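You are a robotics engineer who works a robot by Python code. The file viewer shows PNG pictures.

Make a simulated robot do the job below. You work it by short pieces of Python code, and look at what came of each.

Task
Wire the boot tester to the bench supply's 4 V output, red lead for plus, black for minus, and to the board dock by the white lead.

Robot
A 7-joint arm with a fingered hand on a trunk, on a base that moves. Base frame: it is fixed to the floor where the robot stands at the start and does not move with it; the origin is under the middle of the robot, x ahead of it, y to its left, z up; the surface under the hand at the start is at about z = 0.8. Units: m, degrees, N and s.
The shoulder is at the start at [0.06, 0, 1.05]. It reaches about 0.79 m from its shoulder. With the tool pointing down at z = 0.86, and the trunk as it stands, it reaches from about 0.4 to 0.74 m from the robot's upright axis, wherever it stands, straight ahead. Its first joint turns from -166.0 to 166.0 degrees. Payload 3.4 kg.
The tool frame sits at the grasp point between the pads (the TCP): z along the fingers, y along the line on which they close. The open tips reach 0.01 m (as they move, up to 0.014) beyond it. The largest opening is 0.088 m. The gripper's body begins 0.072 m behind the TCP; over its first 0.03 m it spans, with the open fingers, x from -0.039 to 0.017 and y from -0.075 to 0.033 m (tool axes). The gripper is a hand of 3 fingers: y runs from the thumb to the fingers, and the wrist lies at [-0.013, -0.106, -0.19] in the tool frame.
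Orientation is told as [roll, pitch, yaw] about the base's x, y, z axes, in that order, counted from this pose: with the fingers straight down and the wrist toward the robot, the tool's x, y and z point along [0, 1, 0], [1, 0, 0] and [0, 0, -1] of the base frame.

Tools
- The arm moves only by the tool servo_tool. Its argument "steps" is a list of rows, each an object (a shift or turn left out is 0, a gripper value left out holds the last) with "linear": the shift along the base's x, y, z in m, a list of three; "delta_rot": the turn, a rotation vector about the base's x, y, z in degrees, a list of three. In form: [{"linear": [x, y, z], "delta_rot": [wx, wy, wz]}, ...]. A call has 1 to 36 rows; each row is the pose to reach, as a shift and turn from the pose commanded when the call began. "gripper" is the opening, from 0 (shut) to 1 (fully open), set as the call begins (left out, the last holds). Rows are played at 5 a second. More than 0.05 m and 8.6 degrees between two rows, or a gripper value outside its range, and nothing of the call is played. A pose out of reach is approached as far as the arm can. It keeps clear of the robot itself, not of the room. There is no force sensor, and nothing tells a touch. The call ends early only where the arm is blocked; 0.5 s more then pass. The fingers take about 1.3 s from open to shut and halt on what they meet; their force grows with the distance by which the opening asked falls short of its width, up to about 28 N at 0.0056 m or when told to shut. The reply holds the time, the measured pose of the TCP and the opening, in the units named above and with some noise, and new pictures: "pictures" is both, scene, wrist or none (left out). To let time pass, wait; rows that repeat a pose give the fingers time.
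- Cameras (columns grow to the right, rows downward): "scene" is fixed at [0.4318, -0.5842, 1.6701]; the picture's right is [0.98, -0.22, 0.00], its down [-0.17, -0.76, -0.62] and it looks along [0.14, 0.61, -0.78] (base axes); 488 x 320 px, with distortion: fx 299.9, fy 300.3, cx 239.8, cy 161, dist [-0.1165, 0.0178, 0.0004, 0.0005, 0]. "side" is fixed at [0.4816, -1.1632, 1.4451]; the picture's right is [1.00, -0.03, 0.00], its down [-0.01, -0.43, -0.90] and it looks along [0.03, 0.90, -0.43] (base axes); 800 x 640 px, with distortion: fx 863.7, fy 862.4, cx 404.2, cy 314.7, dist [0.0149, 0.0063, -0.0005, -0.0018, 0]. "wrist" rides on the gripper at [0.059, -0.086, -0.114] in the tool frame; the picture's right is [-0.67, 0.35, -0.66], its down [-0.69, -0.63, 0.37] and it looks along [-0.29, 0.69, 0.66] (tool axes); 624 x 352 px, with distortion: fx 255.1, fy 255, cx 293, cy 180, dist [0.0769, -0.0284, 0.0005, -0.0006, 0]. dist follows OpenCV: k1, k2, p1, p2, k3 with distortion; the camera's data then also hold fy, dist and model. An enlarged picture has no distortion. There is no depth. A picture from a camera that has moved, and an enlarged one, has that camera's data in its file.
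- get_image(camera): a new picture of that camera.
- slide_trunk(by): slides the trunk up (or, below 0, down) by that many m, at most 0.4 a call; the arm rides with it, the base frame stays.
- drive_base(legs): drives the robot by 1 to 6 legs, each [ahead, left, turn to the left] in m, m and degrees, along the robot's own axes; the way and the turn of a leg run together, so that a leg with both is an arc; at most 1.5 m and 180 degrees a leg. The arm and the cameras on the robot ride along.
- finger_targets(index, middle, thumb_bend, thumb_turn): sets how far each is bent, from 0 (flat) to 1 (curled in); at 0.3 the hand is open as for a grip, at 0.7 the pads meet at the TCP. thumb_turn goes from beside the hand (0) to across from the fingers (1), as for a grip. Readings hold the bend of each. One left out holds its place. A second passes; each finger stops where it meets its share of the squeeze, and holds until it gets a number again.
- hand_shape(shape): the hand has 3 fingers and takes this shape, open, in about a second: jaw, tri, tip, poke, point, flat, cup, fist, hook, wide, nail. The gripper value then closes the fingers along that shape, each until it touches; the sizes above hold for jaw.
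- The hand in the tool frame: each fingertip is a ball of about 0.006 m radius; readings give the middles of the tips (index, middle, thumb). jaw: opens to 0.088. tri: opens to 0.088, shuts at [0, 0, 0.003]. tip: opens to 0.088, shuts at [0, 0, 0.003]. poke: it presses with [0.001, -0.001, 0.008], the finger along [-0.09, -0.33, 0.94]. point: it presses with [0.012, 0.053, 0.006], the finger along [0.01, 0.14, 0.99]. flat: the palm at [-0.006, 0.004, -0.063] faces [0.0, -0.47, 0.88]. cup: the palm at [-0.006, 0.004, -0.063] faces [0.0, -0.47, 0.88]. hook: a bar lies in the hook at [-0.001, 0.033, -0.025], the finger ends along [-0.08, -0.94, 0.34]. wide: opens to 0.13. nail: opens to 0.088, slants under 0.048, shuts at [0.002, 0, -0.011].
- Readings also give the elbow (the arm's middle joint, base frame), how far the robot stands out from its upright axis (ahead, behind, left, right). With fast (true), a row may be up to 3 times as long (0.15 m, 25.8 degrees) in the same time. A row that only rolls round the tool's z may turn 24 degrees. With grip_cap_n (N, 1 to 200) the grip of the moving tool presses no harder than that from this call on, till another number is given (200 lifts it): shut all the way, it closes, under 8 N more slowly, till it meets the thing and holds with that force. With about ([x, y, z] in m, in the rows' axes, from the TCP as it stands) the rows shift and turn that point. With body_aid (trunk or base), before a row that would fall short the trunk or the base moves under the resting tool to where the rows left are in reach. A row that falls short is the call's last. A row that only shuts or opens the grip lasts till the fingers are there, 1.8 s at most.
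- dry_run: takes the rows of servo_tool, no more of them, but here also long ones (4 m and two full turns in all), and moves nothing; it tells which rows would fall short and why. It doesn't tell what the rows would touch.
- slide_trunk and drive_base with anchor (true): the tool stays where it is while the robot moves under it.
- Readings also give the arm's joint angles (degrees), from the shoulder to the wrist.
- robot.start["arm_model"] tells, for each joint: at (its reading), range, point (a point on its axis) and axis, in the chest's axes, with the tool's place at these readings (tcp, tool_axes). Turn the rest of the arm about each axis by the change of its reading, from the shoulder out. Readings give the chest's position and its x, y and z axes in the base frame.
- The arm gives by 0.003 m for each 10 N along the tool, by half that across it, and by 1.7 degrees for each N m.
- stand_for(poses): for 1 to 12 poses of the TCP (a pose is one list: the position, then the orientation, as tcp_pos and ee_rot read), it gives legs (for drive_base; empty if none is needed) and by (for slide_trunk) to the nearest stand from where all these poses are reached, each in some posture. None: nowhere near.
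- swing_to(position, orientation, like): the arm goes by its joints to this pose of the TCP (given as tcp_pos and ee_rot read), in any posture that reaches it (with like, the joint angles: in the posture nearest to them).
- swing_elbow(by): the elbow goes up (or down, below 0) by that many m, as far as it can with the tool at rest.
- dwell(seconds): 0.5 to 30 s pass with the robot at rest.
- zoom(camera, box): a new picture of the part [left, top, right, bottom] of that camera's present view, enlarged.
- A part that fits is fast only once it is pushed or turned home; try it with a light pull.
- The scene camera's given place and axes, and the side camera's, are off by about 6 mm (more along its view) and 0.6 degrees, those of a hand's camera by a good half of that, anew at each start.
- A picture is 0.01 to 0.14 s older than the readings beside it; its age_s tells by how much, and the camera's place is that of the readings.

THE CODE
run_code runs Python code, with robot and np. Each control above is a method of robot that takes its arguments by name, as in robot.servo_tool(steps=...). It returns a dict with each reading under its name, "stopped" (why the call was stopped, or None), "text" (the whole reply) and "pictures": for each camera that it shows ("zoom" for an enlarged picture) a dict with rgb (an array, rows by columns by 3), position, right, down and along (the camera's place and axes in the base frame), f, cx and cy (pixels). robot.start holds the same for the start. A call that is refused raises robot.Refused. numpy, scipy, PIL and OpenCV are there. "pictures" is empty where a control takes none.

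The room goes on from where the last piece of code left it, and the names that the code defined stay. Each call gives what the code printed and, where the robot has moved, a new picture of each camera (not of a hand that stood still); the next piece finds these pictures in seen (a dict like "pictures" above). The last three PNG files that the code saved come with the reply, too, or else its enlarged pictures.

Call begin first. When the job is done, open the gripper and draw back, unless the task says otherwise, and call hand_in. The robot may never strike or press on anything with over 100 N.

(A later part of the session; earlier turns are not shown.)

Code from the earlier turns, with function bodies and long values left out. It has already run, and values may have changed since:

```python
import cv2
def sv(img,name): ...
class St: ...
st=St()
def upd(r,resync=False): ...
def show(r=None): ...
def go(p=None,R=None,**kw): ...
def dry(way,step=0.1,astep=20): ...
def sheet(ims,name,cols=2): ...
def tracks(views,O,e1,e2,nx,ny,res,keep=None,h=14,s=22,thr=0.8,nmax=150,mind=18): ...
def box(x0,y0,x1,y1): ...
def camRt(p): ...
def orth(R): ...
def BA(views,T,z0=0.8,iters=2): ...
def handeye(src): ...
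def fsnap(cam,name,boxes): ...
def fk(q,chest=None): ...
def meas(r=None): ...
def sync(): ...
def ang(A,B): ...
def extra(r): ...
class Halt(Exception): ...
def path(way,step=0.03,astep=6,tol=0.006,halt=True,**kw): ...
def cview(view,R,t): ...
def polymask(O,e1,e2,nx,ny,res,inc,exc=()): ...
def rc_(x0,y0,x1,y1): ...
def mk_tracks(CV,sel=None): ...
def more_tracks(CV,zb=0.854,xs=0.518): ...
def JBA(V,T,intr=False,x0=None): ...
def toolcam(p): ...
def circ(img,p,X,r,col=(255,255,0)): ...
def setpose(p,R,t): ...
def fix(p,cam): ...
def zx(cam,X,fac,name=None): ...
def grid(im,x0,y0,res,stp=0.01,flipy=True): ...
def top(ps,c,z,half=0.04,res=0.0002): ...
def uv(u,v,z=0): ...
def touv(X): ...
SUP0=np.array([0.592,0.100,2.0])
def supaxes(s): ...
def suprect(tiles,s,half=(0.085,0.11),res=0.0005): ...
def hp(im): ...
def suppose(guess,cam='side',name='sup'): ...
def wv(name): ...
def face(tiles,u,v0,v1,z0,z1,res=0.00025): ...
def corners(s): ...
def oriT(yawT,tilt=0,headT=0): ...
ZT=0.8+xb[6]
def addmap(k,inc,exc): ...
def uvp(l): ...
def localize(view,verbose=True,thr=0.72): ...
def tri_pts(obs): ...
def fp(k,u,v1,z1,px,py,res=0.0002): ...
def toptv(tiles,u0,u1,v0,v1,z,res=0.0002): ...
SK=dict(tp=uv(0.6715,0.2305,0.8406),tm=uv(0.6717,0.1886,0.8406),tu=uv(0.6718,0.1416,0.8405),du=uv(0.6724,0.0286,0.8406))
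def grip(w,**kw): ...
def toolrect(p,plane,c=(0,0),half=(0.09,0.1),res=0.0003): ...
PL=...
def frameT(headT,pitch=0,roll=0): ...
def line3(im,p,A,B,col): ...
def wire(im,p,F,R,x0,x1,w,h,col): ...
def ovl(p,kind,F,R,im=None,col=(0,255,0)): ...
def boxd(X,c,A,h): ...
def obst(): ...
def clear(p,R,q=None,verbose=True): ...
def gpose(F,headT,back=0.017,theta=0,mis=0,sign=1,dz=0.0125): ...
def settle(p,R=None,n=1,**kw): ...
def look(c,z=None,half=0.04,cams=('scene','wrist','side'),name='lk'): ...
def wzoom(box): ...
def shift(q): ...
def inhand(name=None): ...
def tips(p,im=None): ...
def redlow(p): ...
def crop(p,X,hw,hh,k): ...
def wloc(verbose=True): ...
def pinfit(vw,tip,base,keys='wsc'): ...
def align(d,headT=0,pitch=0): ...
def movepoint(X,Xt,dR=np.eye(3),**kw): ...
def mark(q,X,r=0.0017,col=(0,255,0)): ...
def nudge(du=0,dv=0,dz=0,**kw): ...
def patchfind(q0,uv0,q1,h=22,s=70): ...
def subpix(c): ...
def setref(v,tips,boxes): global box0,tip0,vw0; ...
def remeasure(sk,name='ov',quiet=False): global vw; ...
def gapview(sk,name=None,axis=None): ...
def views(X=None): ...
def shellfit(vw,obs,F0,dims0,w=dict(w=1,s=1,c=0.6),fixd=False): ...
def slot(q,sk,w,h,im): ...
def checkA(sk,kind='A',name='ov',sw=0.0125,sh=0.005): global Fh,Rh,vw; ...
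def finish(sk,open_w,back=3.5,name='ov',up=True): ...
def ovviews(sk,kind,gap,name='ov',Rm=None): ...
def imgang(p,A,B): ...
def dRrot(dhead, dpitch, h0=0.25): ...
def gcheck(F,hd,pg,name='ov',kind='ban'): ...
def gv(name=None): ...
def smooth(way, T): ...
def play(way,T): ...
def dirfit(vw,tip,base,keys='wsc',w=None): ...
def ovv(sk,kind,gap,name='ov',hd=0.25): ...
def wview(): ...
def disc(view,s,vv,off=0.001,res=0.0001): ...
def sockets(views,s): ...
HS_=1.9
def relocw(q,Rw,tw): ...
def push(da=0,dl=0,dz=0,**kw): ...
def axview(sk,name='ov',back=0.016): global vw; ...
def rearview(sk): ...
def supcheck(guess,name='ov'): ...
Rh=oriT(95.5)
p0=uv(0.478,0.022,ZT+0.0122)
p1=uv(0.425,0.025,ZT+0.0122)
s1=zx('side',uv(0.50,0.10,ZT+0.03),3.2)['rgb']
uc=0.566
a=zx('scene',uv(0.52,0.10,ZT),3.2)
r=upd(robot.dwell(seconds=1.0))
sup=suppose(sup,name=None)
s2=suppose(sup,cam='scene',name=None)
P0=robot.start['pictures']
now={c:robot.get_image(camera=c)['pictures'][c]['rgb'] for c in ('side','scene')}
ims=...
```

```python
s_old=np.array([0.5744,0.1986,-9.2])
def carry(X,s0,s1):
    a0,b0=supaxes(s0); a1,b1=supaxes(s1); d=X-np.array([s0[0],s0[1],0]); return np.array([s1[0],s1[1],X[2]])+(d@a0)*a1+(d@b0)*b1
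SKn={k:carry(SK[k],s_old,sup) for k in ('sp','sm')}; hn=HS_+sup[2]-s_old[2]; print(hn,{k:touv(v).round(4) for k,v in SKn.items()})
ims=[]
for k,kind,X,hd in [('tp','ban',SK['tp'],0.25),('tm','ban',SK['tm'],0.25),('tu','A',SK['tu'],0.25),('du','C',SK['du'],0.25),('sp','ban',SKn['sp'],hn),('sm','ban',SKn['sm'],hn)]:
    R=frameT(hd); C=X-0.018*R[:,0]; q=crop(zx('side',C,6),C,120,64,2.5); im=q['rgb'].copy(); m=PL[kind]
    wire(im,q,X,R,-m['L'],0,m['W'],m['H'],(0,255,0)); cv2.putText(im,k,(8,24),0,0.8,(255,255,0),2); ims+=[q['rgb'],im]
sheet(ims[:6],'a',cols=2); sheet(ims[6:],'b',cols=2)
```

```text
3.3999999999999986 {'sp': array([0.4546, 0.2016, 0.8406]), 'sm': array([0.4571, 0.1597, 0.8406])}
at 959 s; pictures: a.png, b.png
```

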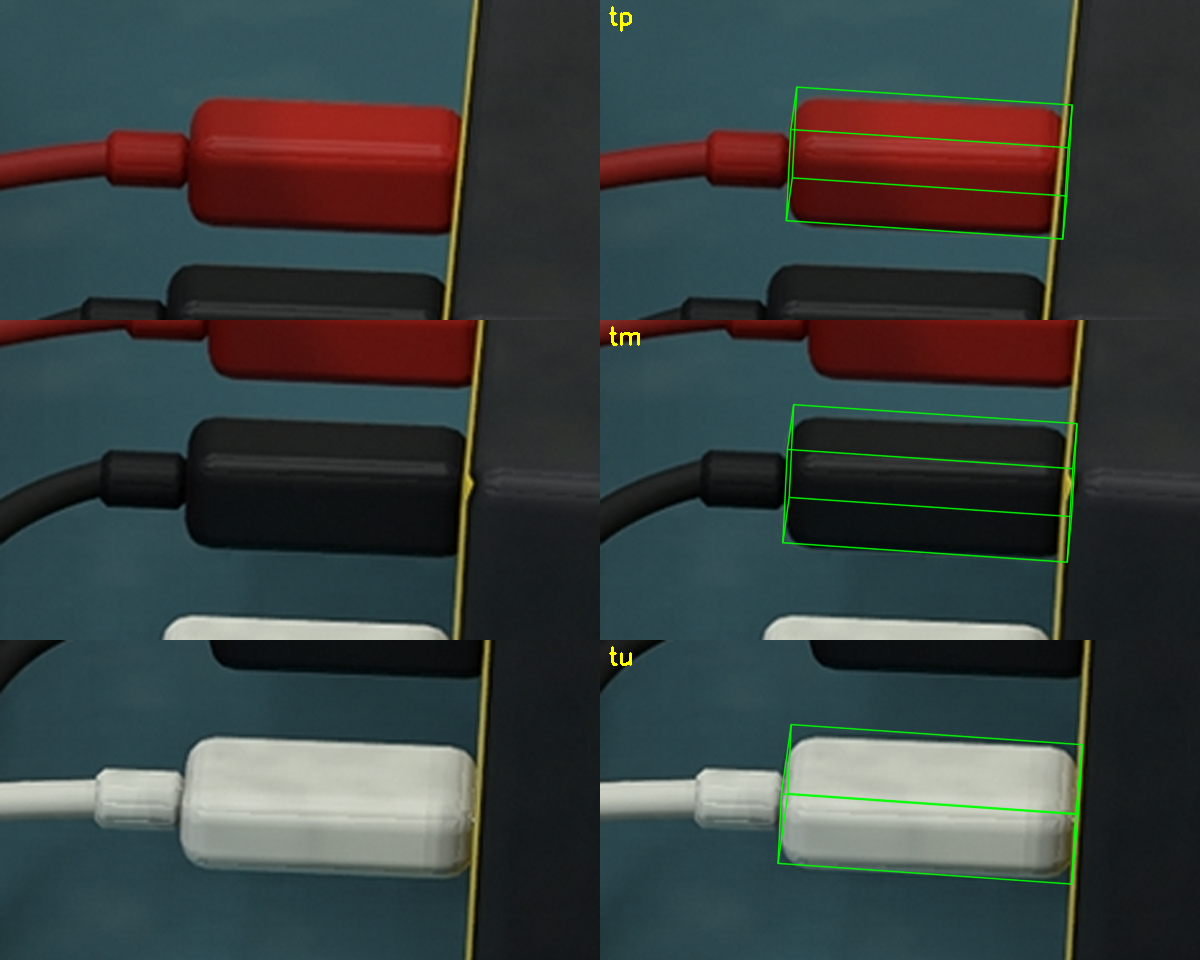

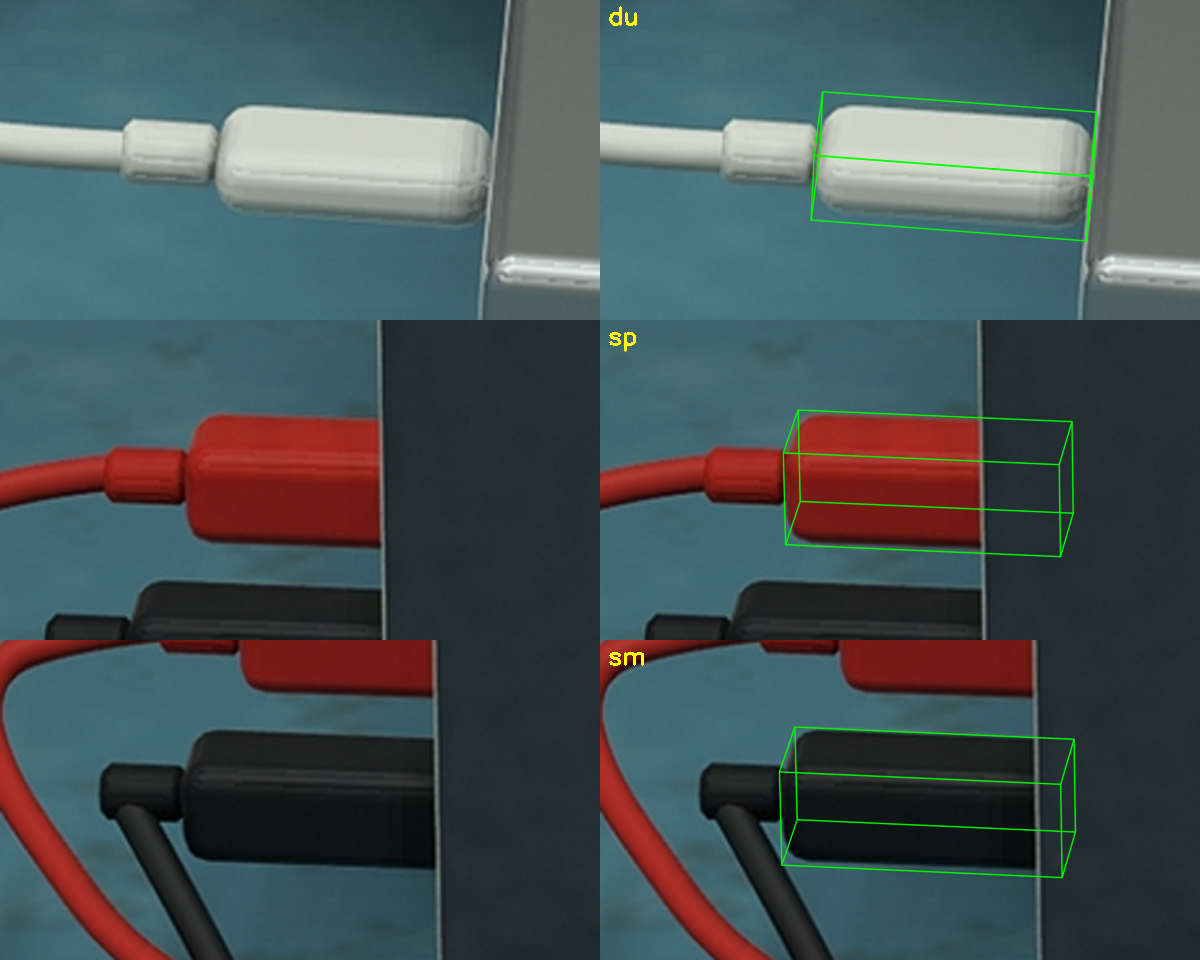

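```python
go(uv(0.50,0.22,1.12),oriT(10,-5,0))
r=upd(robot.drive_base(legs=[[-0.11,-0.04,0]]),resync=True); print(r['stopped'],extra(r),touv([*r['robot x, y, heading'][:2],0]))
way=[(uv(0.41,0.13,1.02),oriT(-15,0,0)),(uv(0.41,0.11,0.97),oriT(-15,0,0))]
d_=dry(way)
if 'every row is in reach' in d_['text']:
    path(way,step=0.02); r=upd(robot.dwell(seconds=0.5))
    q1=zx('wrist',uv(0.44,0.18,0.85),2.4)['rgb']
    go(uv(0.60,0.06,1.02),oriT(-10,0,0),step=0.02); r=upd(robot.dwell(seconds=0.5))
    q2=zx('wrist',uv(0.665,0.185,0.845),2.6)['rgb']
    sheet([q1,q2],'ov',cols=2)
    go(uv(0.40,0.10,1.12),oriT(-10,0,0),step=0.02)
r=grip(0.088,grip_cap_n=200); r=upd(robot.dwell(seconds=3.0)); show()
b=zx('side',uv(0.54,0.14,ZT+0.03),3,'ovs')
```

```text
None [] [-0.0697  0.0966  0.    ]
every row is in reach
fingertips at the last pose, as now bent (base frame): [[0.469, 0.012, 0.968], [0.464, -0.001, 0.967], [0.377, 0.051, 0.969]]
t 974.9 tcp [0.4098, 0.021, 1.1213] rot [-0.2, 0.0, -21.0] w 0.0864 stopped None 
  q [-7.4, -10.7, -5.4, 106.6, -11.2, 48.1, 16.6] elbow [-0.003, 0.0954, 1.3073] trunk [-0.52, 0.07] base [-0.0499, 0.1081, -11.0]
at 975 s; pictures: scene, wrist, side, ov.png, ovs.png
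```

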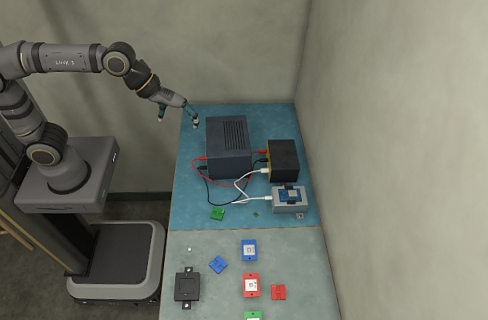

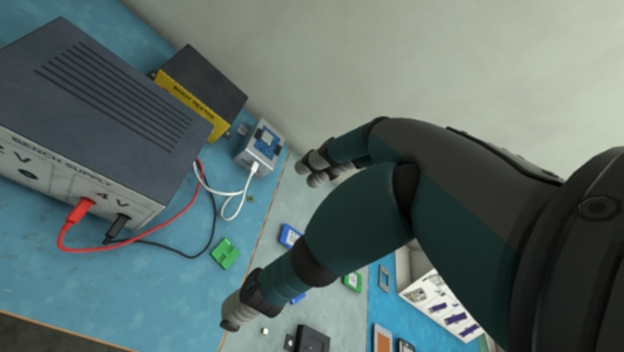

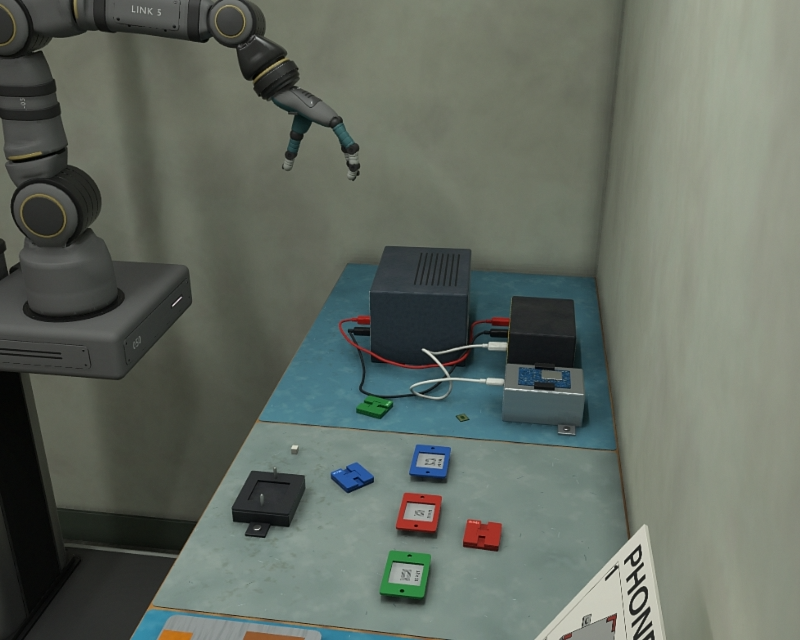

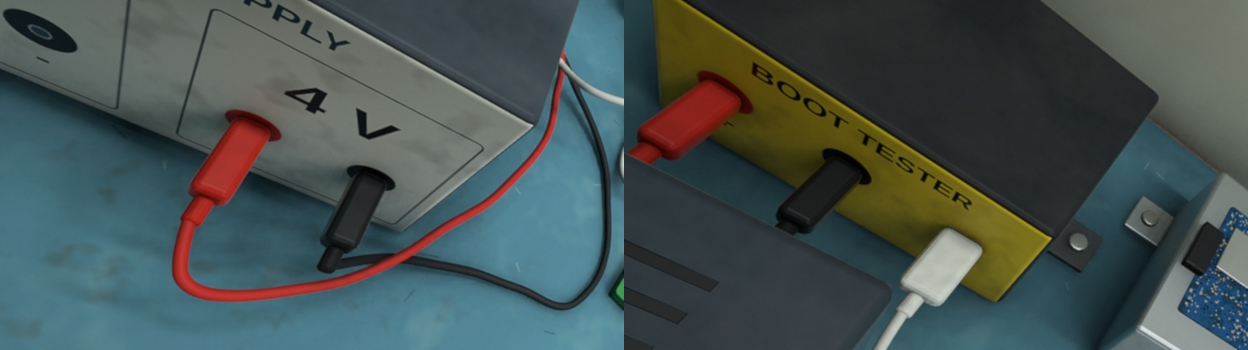

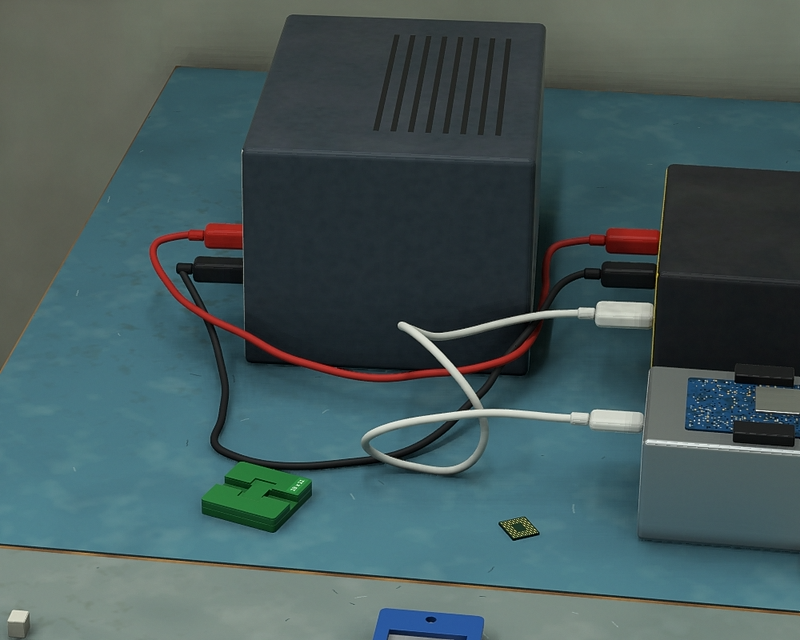

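Request:
hand_in()

```text
Handed in.
```

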